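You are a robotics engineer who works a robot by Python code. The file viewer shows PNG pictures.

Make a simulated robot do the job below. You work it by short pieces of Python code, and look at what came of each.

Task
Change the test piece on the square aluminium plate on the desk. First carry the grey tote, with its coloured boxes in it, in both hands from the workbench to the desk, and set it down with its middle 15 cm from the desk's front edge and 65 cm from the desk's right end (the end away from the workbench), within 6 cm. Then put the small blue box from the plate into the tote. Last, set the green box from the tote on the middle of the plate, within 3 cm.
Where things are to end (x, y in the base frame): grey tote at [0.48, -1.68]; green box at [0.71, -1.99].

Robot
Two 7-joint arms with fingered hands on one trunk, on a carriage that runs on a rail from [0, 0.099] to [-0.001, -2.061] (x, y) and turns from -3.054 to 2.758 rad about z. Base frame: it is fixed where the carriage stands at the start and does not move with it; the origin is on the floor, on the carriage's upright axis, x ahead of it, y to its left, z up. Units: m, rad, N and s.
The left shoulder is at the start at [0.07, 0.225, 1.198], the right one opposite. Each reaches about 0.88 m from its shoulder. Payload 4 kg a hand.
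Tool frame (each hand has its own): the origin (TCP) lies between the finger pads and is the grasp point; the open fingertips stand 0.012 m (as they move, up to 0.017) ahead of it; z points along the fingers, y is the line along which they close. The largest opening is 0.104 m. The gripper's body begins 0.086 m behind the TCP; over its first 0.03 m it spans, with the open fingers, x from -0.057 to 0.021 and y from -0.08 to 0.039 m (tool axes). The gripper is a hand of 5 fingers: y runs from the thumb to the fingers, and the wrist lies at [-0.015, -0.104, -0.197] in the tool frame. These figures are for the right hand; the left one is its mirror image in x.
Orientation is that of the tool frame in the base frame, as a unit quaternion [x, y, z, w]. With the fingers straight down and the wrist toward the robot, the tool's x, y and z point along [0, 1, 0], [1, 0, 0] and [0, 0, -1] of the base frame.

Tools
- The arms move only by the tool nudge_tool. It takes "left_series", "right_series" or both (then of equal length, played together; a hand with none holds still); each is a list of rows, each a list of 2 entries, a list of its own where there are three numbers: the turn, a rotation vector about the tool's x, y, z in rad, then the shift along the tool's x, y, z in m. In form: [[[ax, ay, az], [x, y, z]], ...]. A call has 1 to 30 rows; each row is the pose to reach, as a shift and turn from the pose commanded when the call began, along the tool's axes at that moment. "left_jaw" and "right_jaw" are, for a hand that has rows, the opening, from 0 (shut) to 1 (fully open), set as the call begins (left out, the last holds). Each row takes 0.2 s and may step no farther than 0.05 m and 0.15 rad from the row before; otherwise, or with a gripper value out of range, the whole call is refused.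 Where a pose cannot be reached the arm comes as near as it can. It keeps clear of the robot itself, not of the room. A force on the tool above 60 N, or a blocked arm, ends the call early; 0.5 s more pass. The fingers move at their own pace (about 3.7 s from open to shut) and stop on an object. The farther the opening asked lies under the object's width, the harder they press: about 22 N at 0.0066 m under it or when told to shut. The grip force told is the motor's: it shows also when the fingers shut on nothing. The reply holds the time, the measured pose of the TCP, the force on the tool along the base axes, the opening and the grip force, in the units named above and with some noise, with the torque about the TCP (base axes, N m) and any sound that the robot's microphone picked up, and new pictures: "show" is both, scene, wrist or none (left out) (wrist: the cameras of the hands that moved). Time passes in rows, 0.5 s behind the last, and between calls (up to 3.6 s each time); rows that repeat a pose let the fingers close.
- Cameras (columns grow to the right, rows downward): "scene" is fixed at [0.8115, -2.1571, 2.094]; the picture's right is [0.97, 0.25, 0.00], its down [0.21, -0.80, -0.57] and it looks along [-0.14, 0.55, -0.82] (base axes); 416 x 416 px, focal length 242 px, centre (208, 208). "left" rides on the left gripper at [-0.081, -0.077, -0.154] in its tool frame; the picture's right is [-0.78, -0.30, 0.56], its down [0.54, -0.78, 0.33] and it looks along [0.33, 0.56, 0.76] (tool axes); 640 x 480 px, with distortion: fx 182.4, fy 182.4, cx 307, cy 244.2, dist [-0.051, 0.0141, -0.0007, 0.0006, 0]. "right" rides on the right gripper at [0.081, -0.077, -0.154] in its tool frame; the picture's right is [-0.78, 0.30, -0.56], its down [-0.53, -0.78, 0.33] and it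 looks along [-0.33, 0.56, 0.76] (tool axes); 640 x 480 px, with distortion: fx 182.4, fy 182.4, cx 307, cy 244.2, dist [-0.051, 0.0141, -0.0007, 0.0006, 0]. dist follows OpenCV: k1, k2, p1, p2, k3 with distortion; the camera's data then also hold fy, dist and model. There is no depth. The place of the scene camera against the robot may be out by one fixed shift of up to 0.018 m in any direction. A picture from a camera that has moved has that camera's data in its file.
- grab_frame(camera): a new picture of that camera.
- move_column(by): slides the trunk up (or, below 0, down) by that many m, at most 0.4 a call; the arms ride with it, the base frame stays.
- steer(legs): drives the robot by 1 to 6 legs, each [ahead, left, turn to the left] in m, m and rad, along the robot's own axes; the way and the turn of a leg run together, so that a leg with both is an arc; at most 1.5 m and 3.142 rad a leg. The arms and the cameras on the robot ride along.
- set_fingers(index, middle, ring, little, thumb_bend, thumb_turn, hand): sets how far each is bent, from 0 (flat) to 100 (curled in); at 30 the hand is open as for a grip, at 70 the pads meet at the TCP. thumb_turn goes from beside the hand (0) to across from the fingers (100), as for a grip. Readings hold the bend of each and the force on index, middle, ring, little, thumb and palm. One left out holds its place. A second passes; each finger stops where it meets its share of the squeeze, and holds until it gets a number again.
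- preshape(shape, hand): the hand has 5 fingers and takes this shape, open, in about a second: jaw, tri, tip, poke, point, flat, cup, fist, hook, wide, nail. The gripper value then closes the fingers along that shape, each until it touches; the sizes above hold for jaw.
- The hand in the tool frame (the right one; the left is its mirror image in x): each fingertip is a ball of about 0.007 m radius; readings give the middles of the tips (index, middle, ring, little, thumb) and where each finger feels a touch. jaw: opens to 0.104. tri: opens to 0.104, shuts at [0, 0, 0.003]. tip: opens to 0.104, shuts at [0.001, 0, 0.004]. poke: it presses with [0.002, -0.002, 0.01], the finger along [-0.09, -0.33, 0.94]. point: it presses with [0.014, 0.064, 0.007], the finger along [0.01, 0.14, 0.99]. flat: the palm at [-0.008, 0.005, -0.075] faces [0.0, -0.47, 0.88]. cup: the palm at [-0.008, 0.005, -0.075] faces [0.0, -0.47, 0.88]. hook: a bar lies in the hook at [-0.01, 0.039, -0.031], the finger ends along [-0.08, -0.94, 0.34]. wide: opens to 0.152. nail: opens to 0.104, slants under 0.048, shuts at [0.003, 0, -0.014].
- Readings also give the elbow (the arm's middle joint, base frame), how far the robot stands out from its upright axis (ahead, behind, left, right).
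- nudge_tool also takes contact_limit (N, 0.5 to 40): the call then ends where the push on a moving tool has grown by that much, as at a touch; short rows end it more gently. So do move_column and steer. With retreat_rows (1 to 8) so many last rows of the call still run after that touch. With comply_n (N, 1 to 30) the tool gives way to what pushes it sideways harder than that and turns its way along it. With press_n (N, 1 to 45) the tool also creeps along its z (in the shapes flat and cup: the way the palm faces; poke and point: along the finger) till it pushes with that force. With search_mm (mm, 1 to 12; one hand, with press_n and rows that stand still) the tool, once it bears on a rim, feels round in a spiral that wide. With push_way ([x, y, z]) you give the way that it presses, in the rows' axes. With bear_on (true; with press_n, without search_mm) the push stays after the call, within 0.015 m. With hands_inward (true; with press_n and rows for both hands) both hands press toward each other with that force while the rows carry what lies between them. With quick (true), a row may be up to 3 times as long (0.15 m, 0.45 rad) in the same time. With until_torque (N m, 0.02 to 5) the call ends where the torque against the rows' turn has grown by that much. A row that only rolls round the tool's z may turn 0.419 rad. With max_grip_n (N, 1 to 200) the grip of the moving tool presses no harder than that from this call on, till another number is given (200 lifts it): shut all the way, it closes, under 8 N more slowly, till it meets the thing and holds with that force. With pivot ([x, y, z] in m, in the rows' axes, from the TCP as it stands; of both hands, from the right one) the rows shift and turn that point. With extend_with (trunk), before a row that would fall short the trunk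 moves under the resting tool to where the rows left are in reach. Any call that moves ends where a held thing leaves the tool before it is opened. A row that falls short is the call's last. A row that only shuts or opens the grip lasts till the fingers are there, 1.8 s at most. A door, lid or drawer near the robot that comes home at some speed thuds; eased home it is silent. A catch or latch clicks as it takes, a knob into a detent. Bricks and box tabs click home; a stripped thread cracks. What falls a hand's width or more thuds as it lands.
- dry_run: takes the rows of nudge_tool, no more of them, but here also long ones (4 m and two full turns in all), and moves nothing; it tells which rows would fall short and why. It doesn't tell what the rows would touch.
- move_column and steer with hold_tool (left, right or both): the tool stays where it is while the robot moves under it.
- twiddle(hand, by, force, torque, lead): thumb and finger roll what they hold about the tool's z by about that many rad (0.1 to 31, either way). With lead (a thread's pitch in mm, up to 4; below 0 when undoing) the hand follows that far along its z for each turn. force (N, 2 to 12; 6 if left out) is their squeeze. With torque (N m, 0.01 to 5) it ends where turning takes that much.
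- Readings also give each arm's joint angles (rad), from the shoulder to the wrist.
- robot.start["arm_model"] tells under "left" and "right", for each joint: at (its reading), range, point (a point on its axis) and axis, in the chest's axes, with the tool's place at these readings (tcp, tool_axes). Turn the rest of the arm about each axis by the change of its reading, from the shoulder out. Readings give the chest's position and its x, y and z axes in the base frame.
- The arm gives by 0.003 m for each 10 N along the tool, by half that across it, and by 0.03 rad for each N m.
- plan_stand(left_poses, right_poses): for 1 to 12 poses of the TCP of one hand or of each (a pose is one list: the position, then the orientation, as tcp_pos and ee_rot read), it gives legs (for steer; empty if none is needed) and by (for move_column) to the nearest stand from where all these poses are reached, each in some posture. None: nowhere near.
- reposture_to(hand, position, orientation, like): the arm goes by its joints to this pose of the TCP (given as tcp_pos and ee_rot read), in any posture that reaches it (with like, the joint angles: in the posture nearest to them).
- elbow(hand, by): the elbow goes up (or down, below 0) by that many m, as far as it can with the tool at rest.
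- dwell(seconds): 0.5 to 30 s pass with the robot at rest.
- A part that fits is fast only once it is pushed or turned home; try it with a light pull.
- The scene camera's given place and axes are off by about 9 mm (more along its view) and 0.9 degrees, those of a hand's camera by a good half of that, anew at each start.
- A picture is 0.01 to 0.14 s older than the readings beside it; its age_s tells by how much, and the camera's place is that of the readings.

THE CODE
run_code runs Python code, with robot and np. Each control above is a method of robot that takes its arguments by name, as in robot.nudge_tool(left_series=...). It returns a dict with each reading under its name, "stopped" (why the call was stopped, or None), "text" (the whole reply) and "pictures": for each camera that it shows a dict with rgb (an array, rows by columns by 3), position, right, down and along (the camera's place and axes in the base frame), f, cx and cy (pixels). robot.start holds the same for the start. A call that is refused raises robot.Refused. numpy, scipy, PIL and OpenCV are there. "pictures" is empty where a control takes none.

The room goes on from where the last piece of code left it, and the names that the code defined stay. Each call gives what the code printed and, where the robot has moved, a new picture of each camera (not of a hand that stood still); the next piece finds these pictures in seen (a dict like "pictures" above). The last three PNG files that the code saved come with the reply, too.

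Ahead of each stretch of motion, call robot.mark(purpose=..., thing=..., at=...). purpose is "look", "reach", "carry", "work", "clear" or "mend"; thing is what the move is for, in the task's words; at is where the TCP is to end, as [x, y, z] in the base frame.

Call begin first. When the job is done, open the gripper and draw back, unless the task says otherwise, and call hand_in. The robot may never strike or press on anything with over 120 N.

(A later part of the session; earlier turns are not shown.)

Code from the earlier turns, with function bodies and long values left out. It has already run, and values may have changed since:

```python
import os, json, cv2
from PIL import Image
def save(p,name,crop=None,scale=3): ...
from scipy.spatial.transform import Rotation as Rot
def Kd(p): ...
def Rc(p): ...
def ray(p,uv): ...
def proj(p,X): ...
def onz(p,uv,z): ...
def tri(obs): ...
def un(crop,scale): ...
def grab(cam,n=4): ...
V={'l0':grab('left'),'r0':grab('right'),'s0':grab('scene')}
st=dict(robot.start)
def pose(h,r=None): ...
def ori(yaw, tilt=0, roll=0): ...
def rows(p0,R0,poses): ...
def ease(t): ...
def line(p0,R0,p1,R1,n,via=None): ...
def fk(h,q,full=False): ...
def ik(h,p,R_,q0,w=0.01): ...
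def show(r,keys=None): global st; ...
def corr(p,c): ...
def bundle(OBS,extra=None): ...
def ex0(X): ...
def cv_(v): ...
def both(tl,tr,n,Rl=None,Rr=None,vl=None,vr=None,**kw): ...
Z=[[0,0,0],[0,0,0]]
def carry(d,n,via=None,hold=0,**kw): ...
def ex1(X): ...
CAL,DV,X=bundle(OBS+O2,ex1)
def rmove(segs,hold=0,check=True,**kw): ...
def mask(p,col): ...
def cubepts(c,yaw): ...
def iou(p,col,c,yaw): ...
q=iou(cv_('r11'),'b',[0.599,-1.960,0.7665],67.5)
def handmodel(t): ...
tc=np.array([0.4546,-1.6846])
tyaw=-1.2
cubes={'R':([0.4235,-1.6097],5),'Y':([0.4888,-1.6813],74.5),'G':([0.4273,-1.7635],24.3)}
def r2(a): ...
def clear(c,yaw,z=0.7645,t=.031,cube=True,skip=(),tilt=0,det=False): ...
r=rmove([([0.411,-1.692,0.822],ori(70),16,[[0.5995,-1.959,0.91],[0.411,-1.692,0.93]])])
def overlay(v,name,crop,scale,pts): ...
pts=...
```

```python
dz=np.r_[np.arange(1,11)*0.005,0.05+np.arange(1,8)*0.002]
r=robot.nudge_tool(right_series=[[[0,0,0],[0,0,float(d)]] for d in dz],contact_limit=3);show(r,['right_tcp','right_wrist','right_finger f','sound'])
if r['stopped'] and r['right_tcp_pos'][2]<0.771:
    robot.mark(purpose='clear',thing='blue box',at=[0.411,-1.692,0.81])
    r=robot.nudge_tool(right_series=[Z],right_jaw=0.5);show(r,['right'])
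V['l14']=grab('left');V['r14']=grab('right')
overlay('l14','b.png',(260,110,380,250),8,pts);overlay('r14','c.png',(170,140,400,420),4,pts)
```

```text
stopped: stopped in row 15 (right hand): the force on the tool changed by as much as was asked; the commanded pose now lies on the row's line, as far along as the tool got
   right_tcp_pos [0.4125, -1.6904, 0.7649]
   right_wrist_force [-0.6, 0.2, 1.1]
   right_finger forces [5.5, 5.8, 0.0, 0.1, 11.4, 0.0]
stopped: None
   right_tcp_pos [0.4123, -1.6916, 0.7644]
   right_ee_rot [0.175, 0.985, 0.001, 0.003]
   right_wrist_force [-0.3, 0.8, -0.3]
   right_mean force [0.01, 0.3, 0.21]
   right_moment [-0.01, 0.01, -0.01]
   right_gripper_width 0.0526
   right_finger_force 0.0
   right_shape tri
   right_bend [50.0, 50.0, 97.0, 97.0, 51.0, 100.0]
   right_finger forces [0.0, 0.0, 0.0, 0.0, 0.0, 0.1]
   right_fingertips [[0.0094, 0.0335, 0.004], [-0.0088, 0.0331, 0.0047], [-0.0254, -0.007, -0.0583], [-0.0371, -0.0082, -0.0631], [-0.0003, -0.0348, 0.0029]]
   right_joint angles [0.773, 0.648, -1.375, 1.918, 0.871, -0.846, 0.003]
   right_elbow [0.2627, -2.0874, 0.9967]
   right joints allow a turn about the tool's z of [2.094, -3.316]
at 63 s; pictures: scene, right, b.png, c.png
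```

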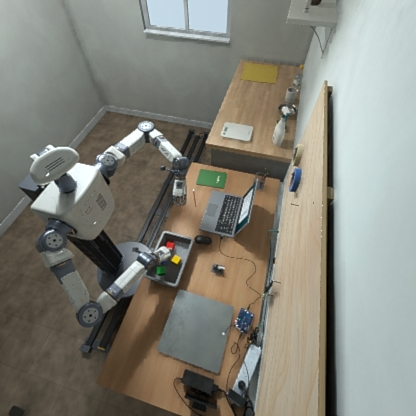

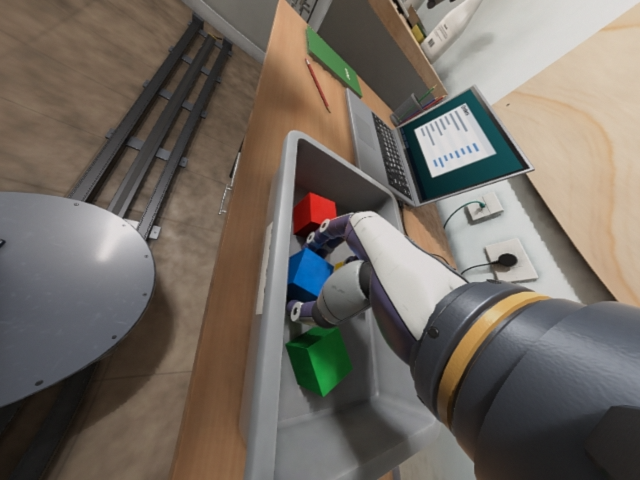

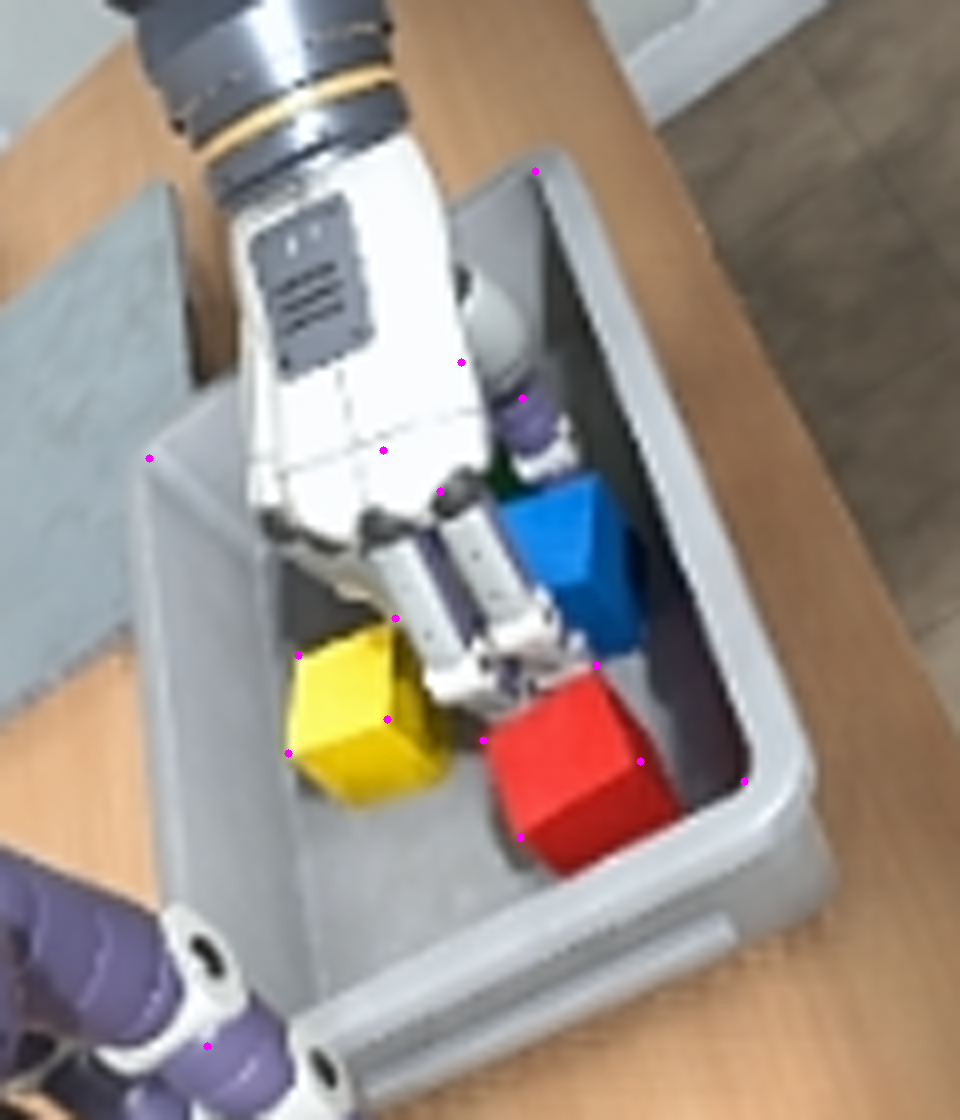

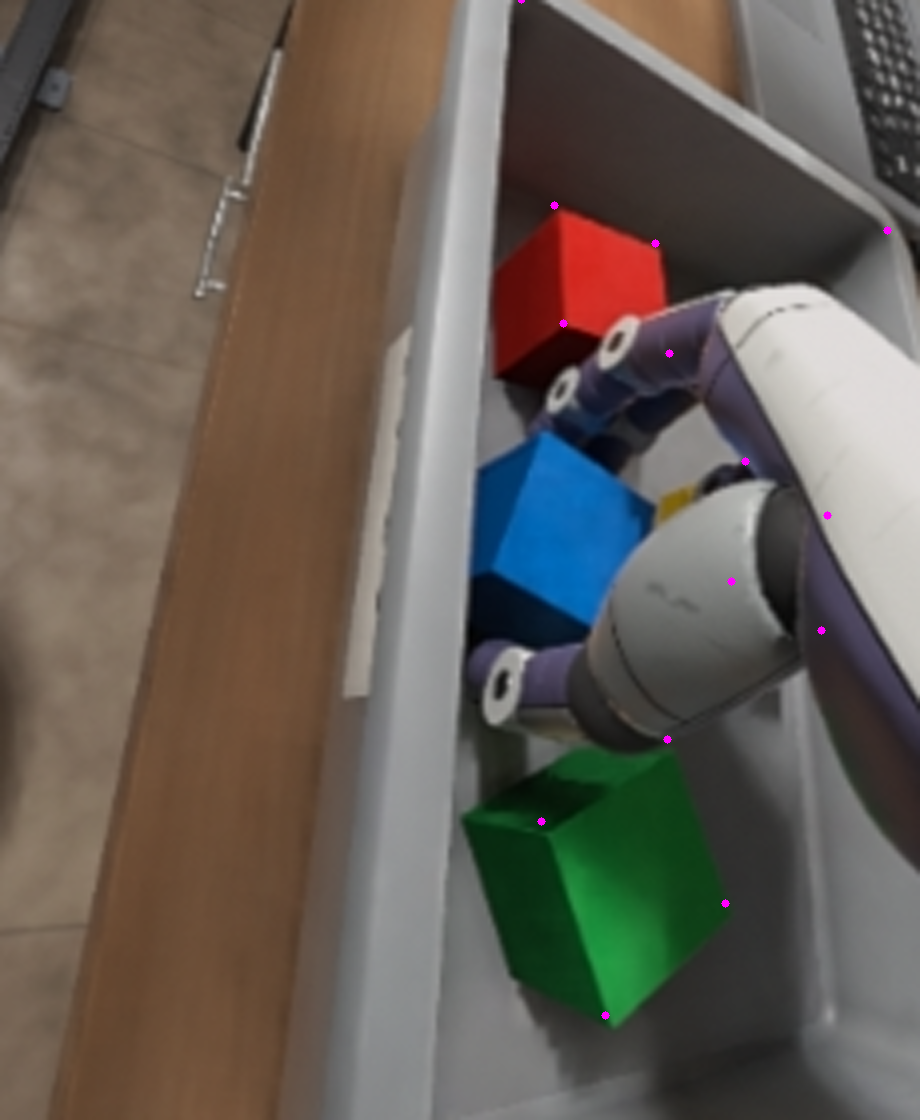

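```python
r14=cv_('r14');A14=un((170,140),4)
g=np.array([onz(r14,A14(*u),.7795) for u in[(729,912),(613,1028),(548,832)]]);gc=(g[0]+g[2])/2;print(g,gc)
G=np.array([0.4285,-1.7645])
p0,R0=pose('right')
P=[(p0+[0,0,z],R0) for z in(0.008,0.022,0.036)]
P+=line(*P[-1],[*G,0.801],ori(24.3),9,via=[p0+[0.006,-0.01,0.062],[*G,0.825]])
rw=rows(p0,R0,P);t=robot.dry_run(right_series=rw+rows(p0,R0,[([*G,0.764],ori(24.3))]))['text'];print(t);assert t.startswith('every')
robot.mark(purpose='reach',thing='green box',at=[*G.tolist(),0.7645])
r=robot.nudge_tool(right_series=rw,right_jaw=0.55);show(r,['right_tcp','right_wrist'])
V['r15']=grab('right',1);q=iou(cv_('r15'),'g',[*G,0.7595],24.3);print(q)
if r['stopped'] is None and q[1]>0.88 and q[0]>0.6:
    r=rmove([([*G,0.7645],ori(24.3),7)],contact_limit=4);show(r,['right_tcp','right_wrist'])
    if r['stopped'] is None and np.linalg.norm(r['right_wrist_force'])<3:
        r=robot.nudge_tool(right_series=[Z]*2,right_jaw=0.2,max_grip_n=12);show(r,['right'])
V['l16']=grab('left');V['r16']=grab('right');st16=dict(st)
overlay('l16','b.png',(260,110,380,250),8,pts);save(V['r16'],'c.png',(250,200,380,340),8)
```

```text
[[ 0.4549 -1.7754  0.7795]
 [ 0.4194 -1.7924  0.7795]
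 [ 0.4027 -1.7557  0.7795]] [ 0.4288 -1.7655  0.7795]
every row is in reach
right fingertips at the last pose, as now bent (base frame): [[0.454, -1.742, 0.76], [0.462, -1.758, 0.76], [0.432, -1.789, 0.822], [0.436, -1.8, 0.827], [0.397, -1.777, 0.761]]
stopped: None
   right_tcp_pos [0.4278, -1.764, 0.8016]
   right_wrist_force [0.5, -0.2, -0.6]
(np.float64(0.7871148459383753), np.float64(0.9784122562674095))
stopped: None
   right_tcp_pos [0.4285, -1.7644, 0.7644]
   right_wrist_force [-0.5, -0.4, 0.0]
stopped: None
   right_tcp_pos [0.4285, -1.7644, 0.7642]
   right_ee_rot [0.542, 0.841, 0.0, 0.0]
   right_wrist_force [-0.7, 0.9, 0.7]
   right_mean force [-0.05, 0.05, 0.26]
   right_moment [-0.01, -0.02, -0.02]
   right_gripper_width 0.0351
   right_finger_force 11.9
   right_shape tri
   right_bend [56.0, 57.0, 100.0, 100.0, 56.0, 100.0]
   right_finger forces [5.9, 5.6, 0.0, 0.1, 11.6, 0.0]
   right_fingertips [[0.0098, 0.0232, 0.0047], [-0.009, 0.024, 0.005], [-0.0243, -0.006, -0.063], [-0.0357, -0.0073, -0.0667], [-0.0005, -0.026, 0.0034]]
   right_touch [[0.0086, 0.0199, 0.0038], [-0.009, 0.0187, 0.0041], None, None, [-0.0002, -0.0213, 0.0038]]
   right_joint angles [0.527, 0.731, -1.189, 2.08, 0.276, -1.129, 0.86]
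   right_elbow [0.2044, -2.1113, 0.9721]
   right joints allow a turn about the tool's z of [1.571, -4.014]
at 69 s; pictures: scene, right, b.png, c.png
```

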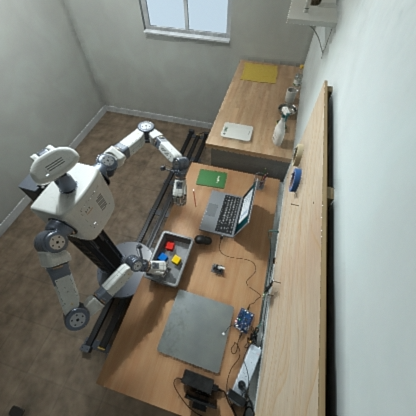

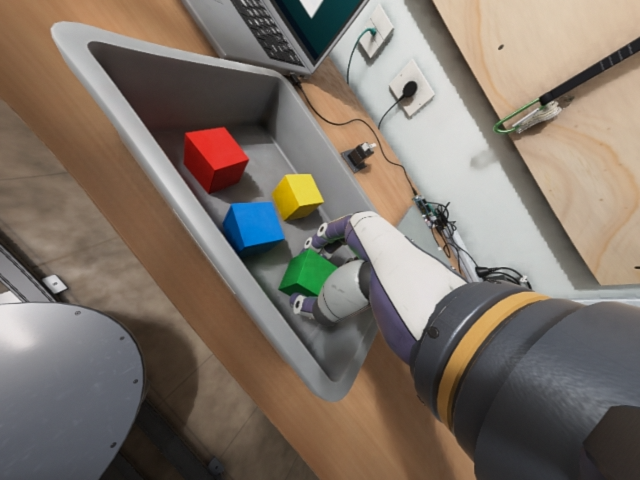

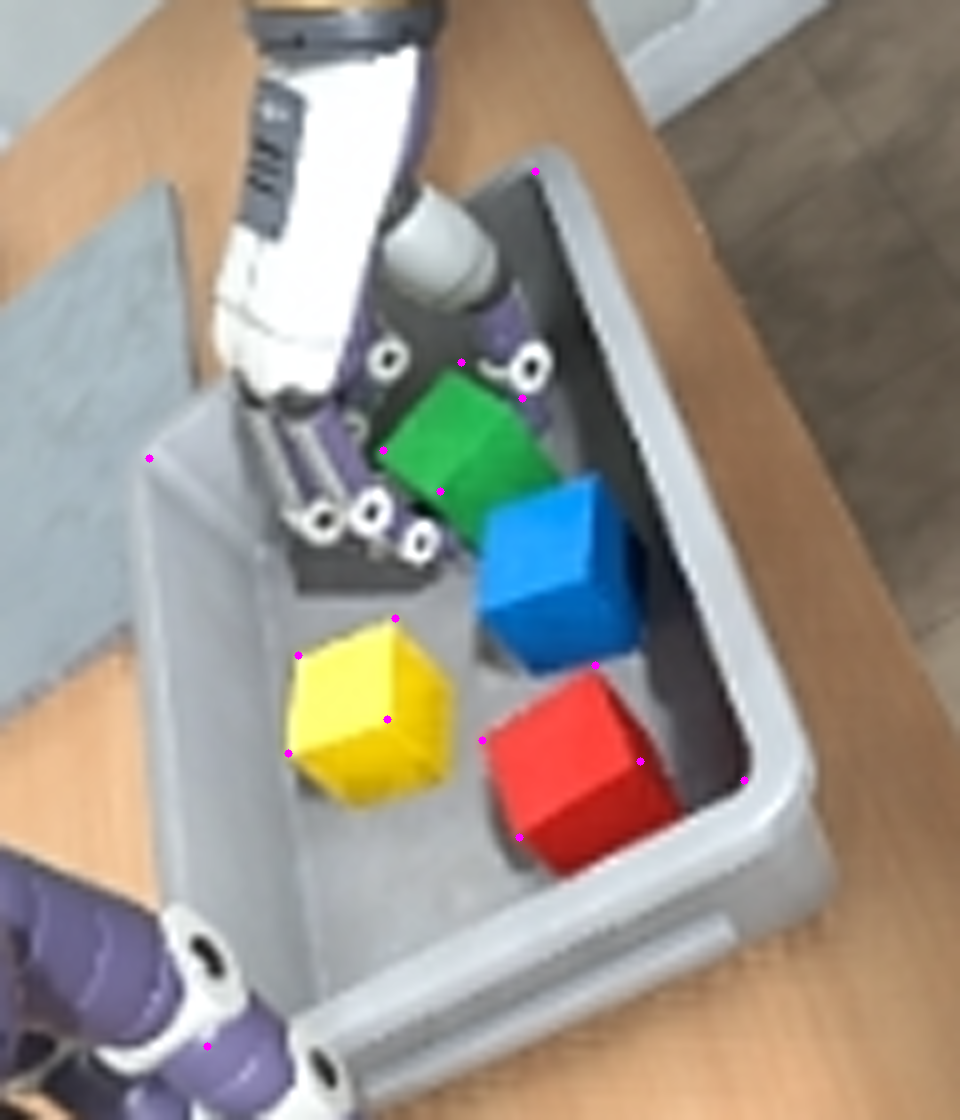

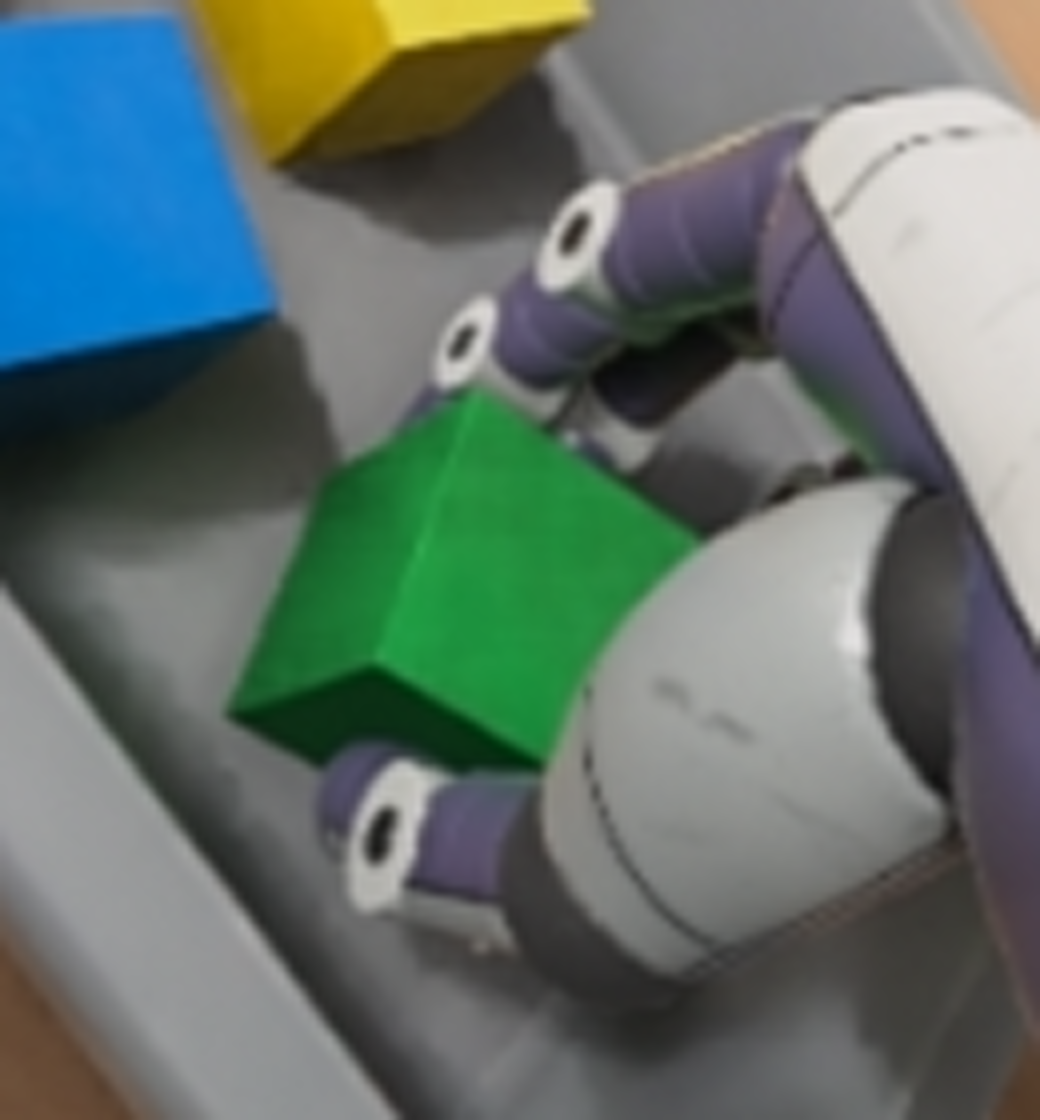

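```python
T=np.array([0.707,-1.985])
p0,R0=pose('right')
P=[(p0+[dx,0,z],R0) for dx,z in((0,0.01),(0.001,0.028),(0.003,0.05))]
P+=line(*P[-1],[*T,0.797],ori(-1.5),14,via=[p0+[0.015,-0.005,0.15],[*T,0.90]])
rw=rows(p0,R0,P);t=robot.dry_run(right_series=rw+rows(p0,R0,[([*T,0.768],ori(-1.5))]))['text'];print(t);assert t.startswith('every')
print(np.array([p for p,_ in P]))
robot.mark(purpose='carry',thing='green box',at=[*T.tolist(),0.771])
r=robot.nudge_tool(right_series=rw);show(r,['right'])
V['l17']=grab('left');V['r17']=grab('right');V['s17']=grab('scene')
pp_=np.array([X['p'+k] for k in 'ABCD'])
overlay('r17','c.png',(100,100,500,480),3,np.r_[pp_,[pp_.mean(0)]]);overlay('s17','a.png',(120,210,270,400),6,np.r_[pp_,[pp_.mean(0)]])
```

```text
every row is in reach
right fingertips at the last pose, as now bent (base frame): [[0.73, -1.977, 0.762], [0.73, -1.995, 0.762], [0.7, -2.01, 0.829], [0.698, -2.021, 0.833], [0.68, -1.985, 0.764]]
[[ 0.4285 -1.7644  0.7742]
 [ 0.4295 -1.7644  0.7922]
 [ 0.4315 -1.7644  0.8142]
 [ 0.4344 -1.7662  0.8265]
 [ 0.442  -1.7717  0.8406]
 [ 0.456  -1.7824  0.8547]
 [ 0.4771 -1.799   0.8671]
 [ 0.505  -1.8212  0.8763]
 [ 0.538  -1.8477  0.8814]
 [ 0.5737 -1.8766  0.8817]
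 [ 0.6092 -1.9053  0.8772]
 [ 0.6414 -1.9315  0.8683]
 [ 0.668  -1.9532  0.8558]
 [ 0.6875 -1.9691  0.8409]
 [ 0.6997 -1.9791  0.825 ]
 [ 0.7056 -1.9838  0.8098]
 [ 0.707  -1.985   0.797 ]]
stopped: None
   right_tcp_pos [0.707, -1.9868, 0.7954]
   right_ee_rot [0.717, 0.697, -0.003, 0.0]
   right_wrist_force [-0.2, -0.9, 0.3]
   right_moment [-0.02, 0.03, 0.0]
   right_gripper_width 0.0341
   right_finger_force 12.0
   right_shape tri
   right_bend [57.0, 57.0, 100.0, 100.0, 58.0, 100.0]
   right_finger forces [5.2, 5.3, 0.0, 0.0, 10.6, 0.0]
   right_fingertips [[0.0098, 0.0232, 0.0047], [-0.009, 0.024, 0.005], [-0.025, -0.0044, -0.0645], [-0.0367, -0.0057, -0.0697], [-0.0011, -0.0272, 0.0033]]
   right_touch [[0.0092, 0.0193, 0.0033], [-0.0082, 0.0195, 0.0038], None, None, [-0.001, -0.0215, 0.0026]]
   right_joint angles [0.89, 0.616, -0.929, 1.108, 0.735, -0.902, 0.452]
   right_elbow [0.2974, -2.0822, 1.0288]
   right joints allow a turn about the tool's z of [1.571, -1.047]
at 73 s; pictures: scene, right, c.png, a.png
```

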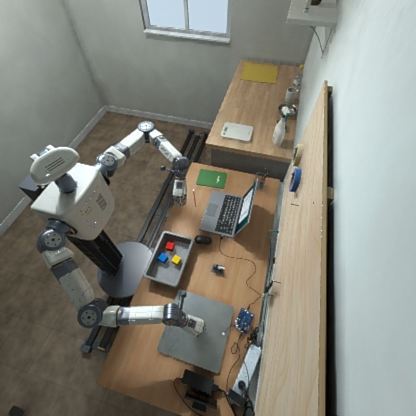

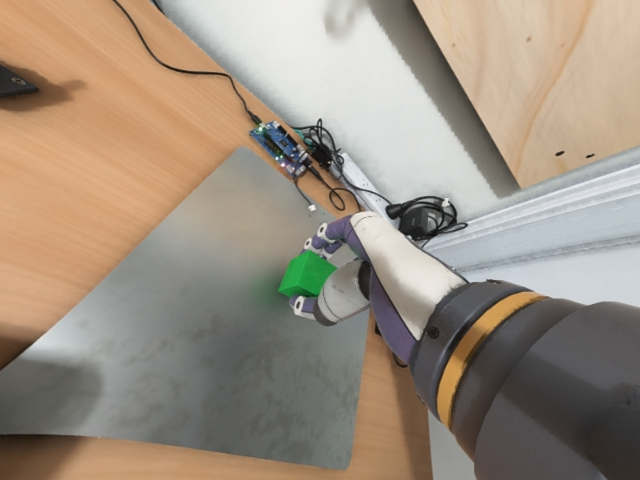

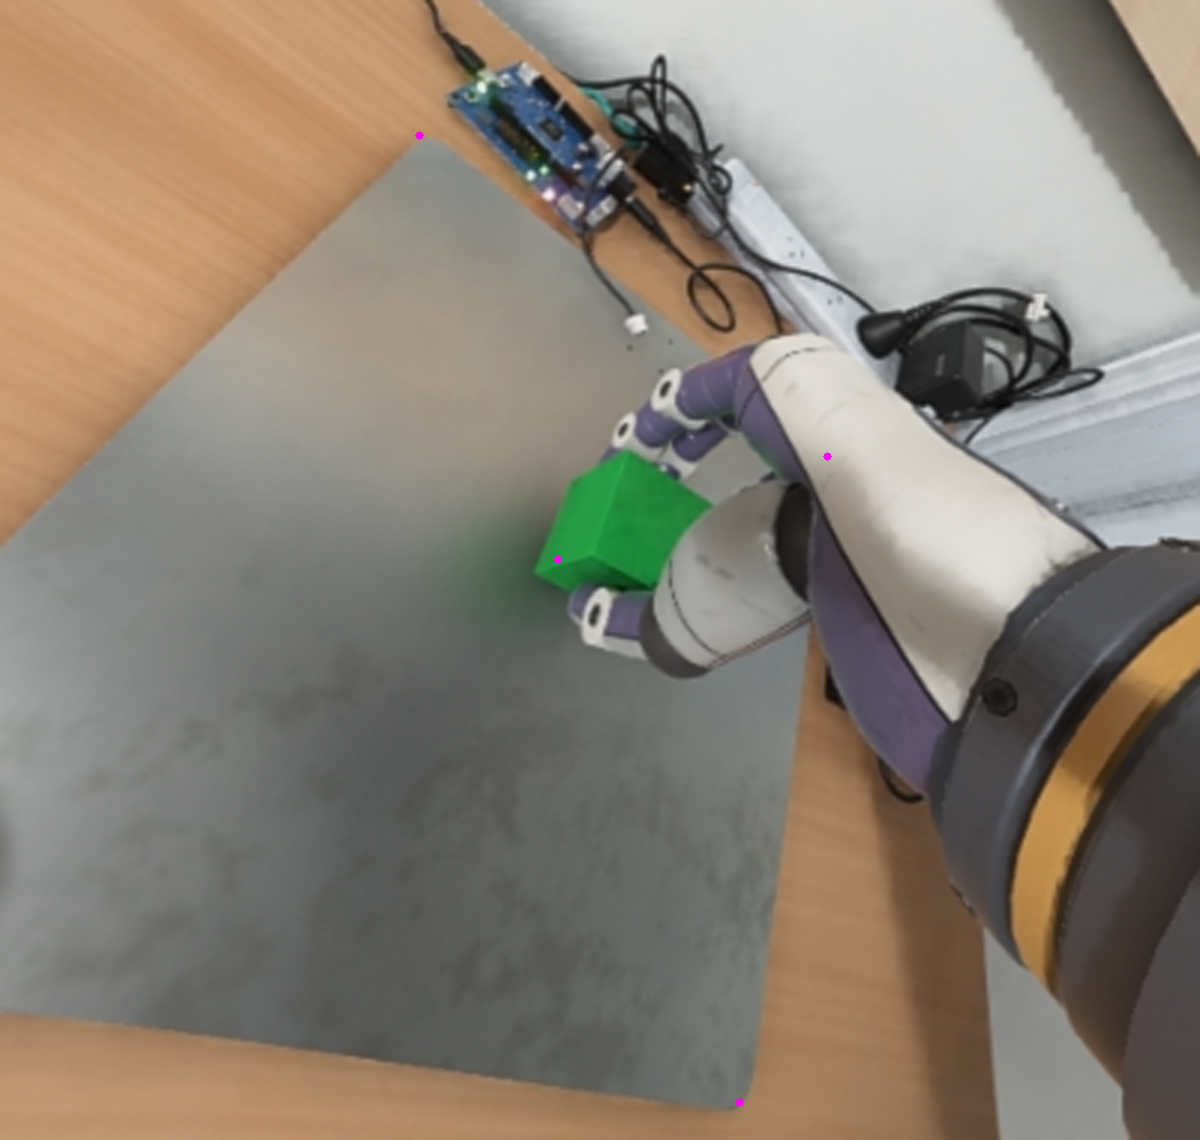

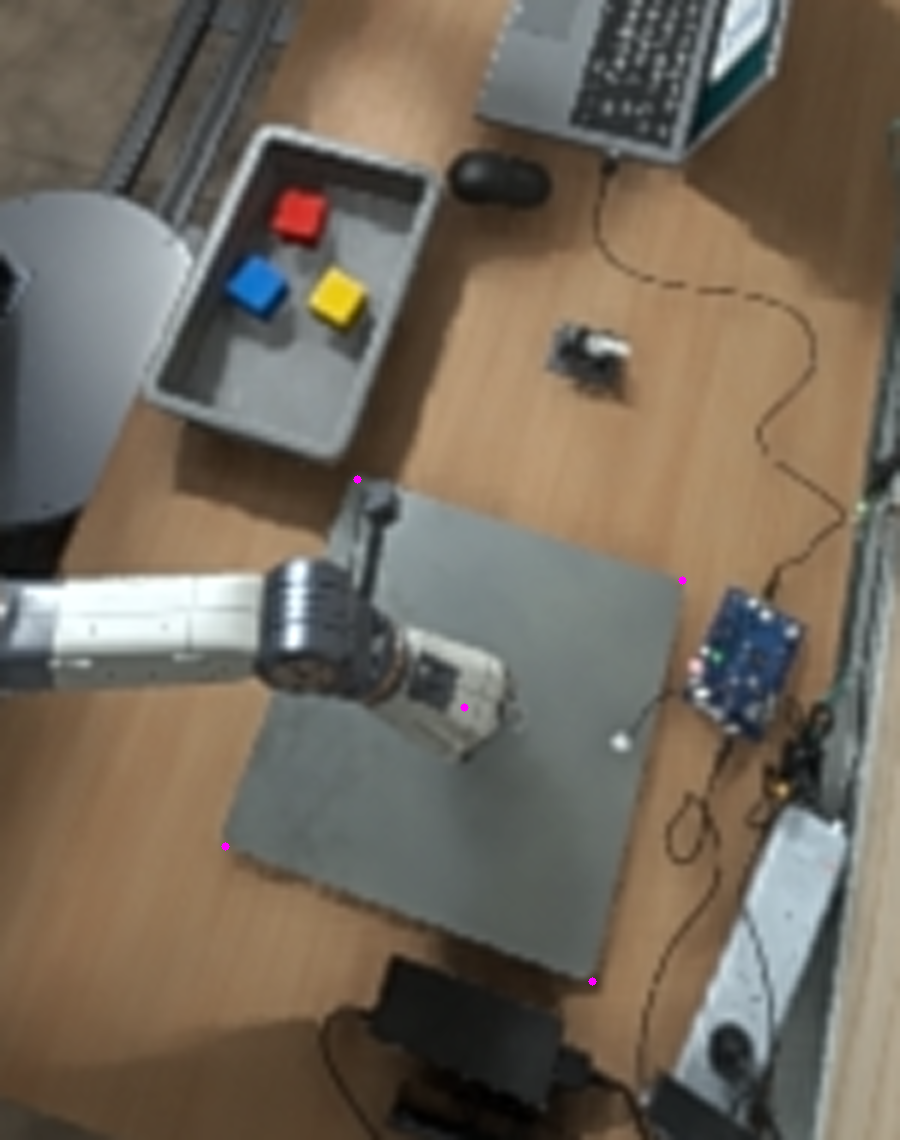

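```python
dz=np.r_[np.arange(1,5)*0.005,0.02+np.arange(1,9)*0.002]
r=robot.nudge_tool(right_series=[[[0,0,0],[0,0,float(d)]] for d in dz],contact_limit=3);show(r,['right_tcp','right_wrist','right_finger f','sound'])
if r['stopped'] and r['right_tcp_pos'][2]<0.777:
    robot.mark(purpose='clear',thing='green box',at=[0.55,-1.99,0.96])
    r=robot.nudge_tool(right_series=[Z],right_jaw=0.6);show(r,['right_tcp','right_wrist','right_finger f','right_gr','sound'])
    if r['right_gripper_width']>0.05:
        p0,R0=pose('right')
        r=rmove([([0.55,-1.99,0.96],ori(0),12,[p0+[0,0,0.08],p0+[0,0,0.15]])],right_jaw=1.0);show(r,['right_tcp','right_wrist','right_gr','sound'])
V['l18']=grab('left');V['r18']=grab('right');V['s18']=grab('scene')
s18=cv_('s18')
for col,box in(('g',(170,305,220,355)),('b',(145,235,195,285))):
    m=mask(s18,col)[box[1]:box[3],box[0]:box[2]];ys,xs=np.nonzero(m);print(col,len(xs),onz(s18,(xs.mean()+box[0],ys.mean()+box[1]),.764))
print(iou(cv_('r18'),'g',[0.706,-1.988,0.766],-1.5))
overlay('s18','a.png',(120,210,270,400),6,np.r_[pp_,[pp_.mean(0)],[X[k] for k in('TFR','TFL','TNR','TNL')]])
save(np.concatenate([V['s0']['rgb'][40:,90:320],V['s18']['rgb'][40:,90:320]],1),'b.png',None,3)
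```

```text
stopped: stopped in row 10 (right hand): the force on the tool changed by as much as was asked; the commanded pose now lies on the row's line, as far along as the tool got
   right_tcp_pos [0.7066, -1.9867, 0.7705]
   right_wrist_force [0.0, 0.3, 1.3]
   right_finger forces [6.3, 5.5, 0.0, 0.0, 11.7, 0.0]
stopped: None
   right_tcp_pos [0.7056, -1.9854, 0.7682]
   right_wrist_force [0.1, -0.8, 0.3]
   right_gripper_width 0.064
   right_finger forces [0.0, 0.1, 0.0, 0.0, 0.0, 0.0]
stopped: None
   right_tcp_pos [0.5503, -1.9898, 0.9607]
   right_wrist_force [-0.3, 0.1, 0.0]
   right_gripper_width 0.1036
g 55 [ 0.7014 -1.9853  0.764 ]
b 72 [ 0.4039 -1.6855  0.764 ]
(np.float64(0.7317554240631163), np.float64(1.0))
at 80 s; pictures: scene, right, a.png, b.png
```

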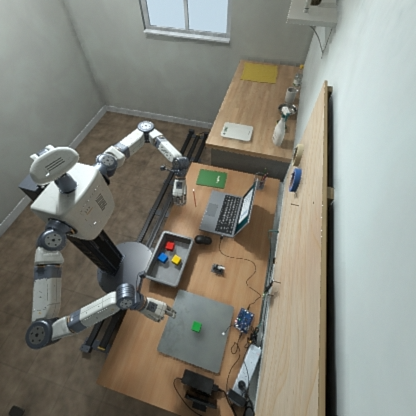

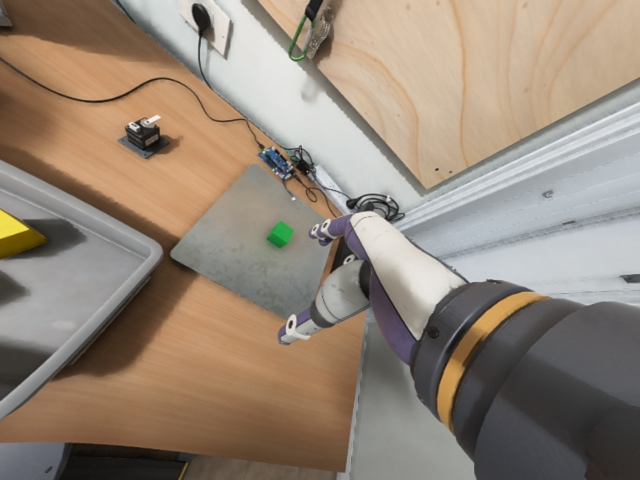

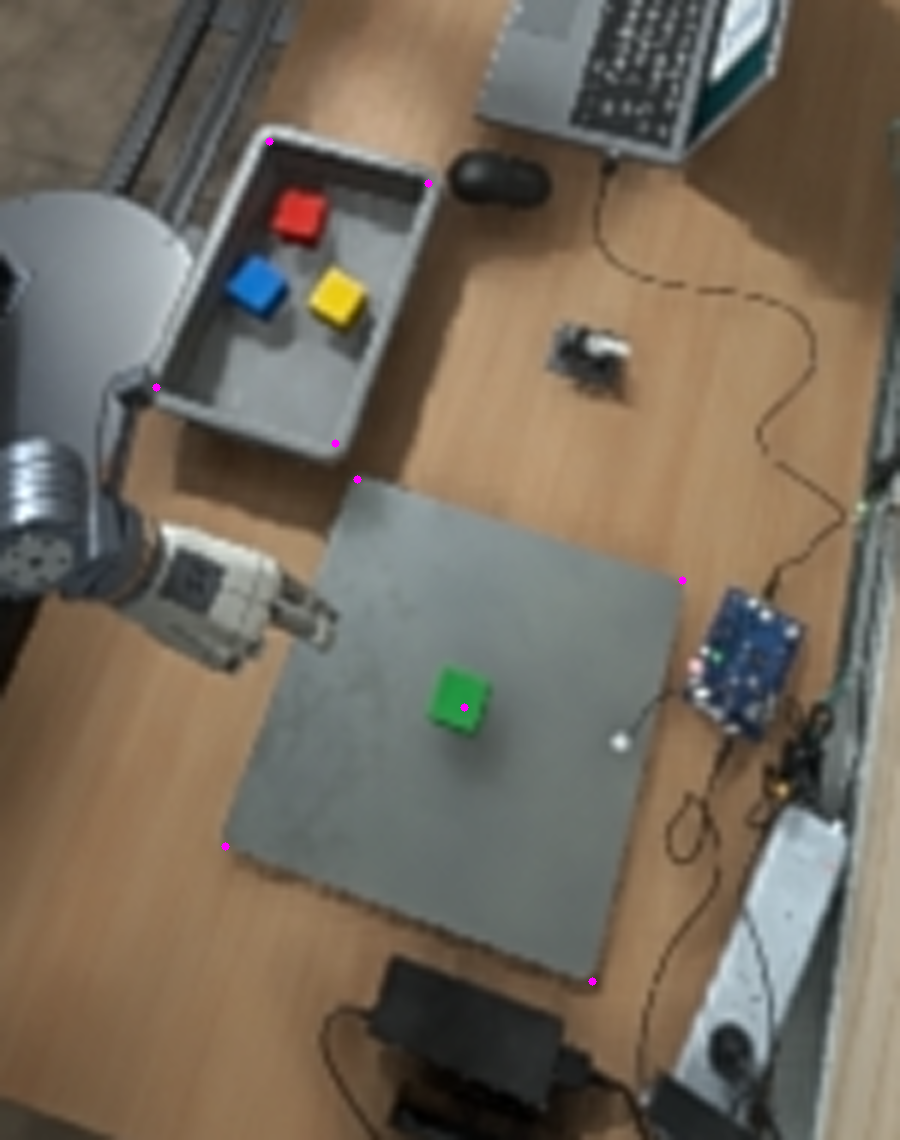

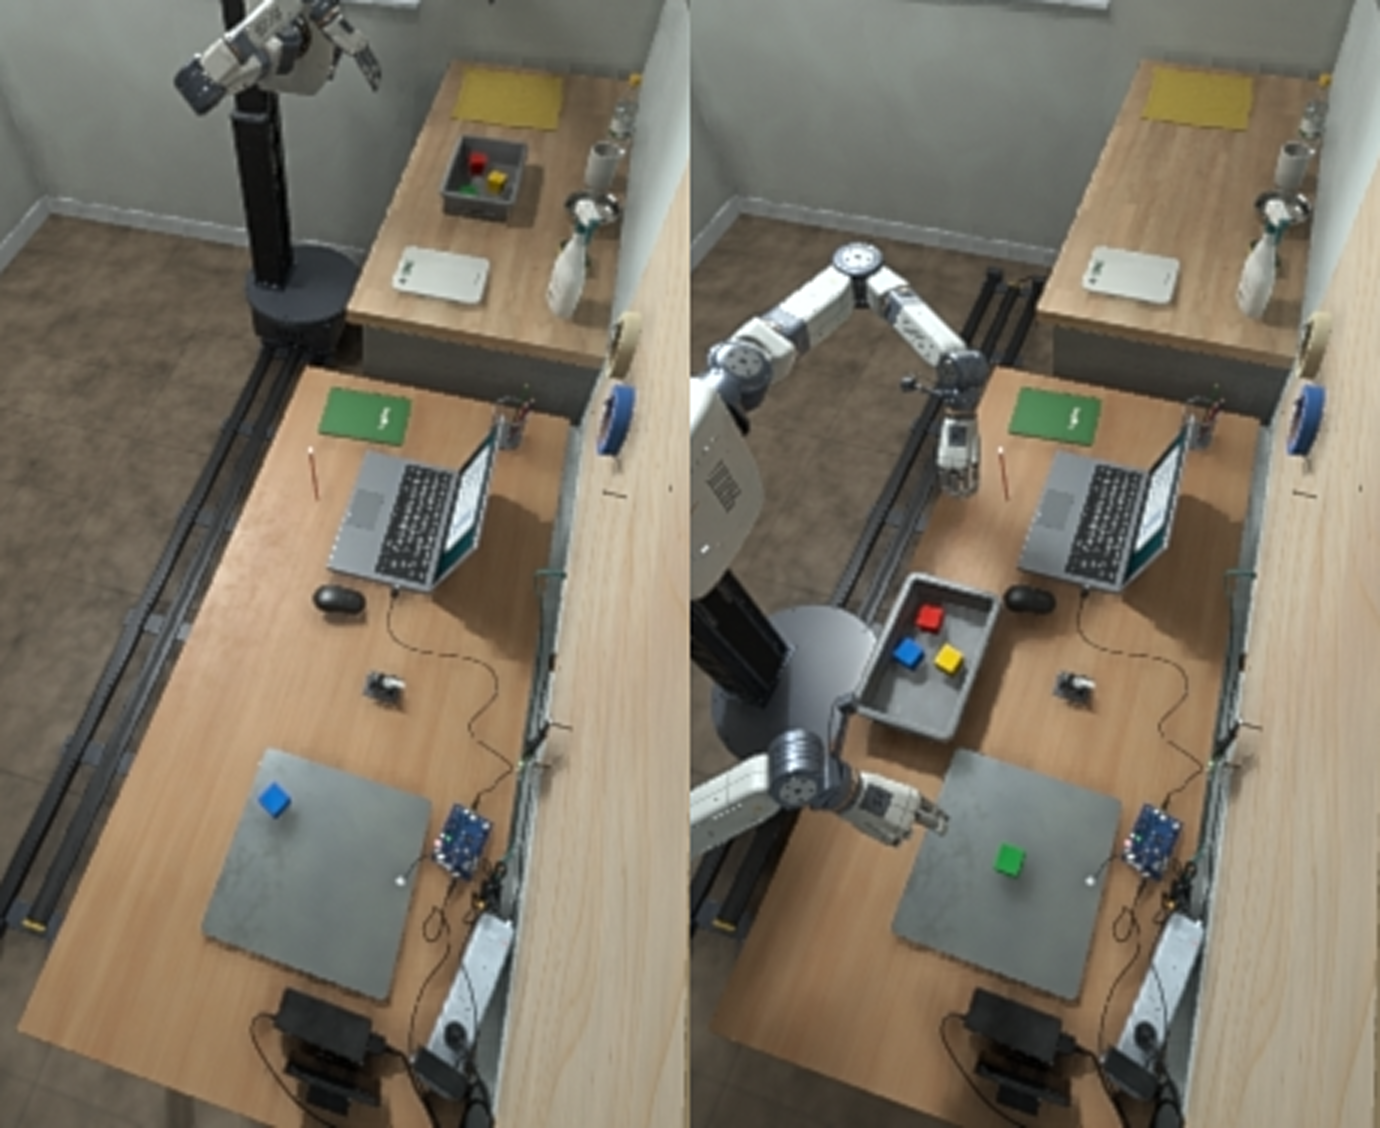

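Request:
hand_in()

```text
Handed in.
```

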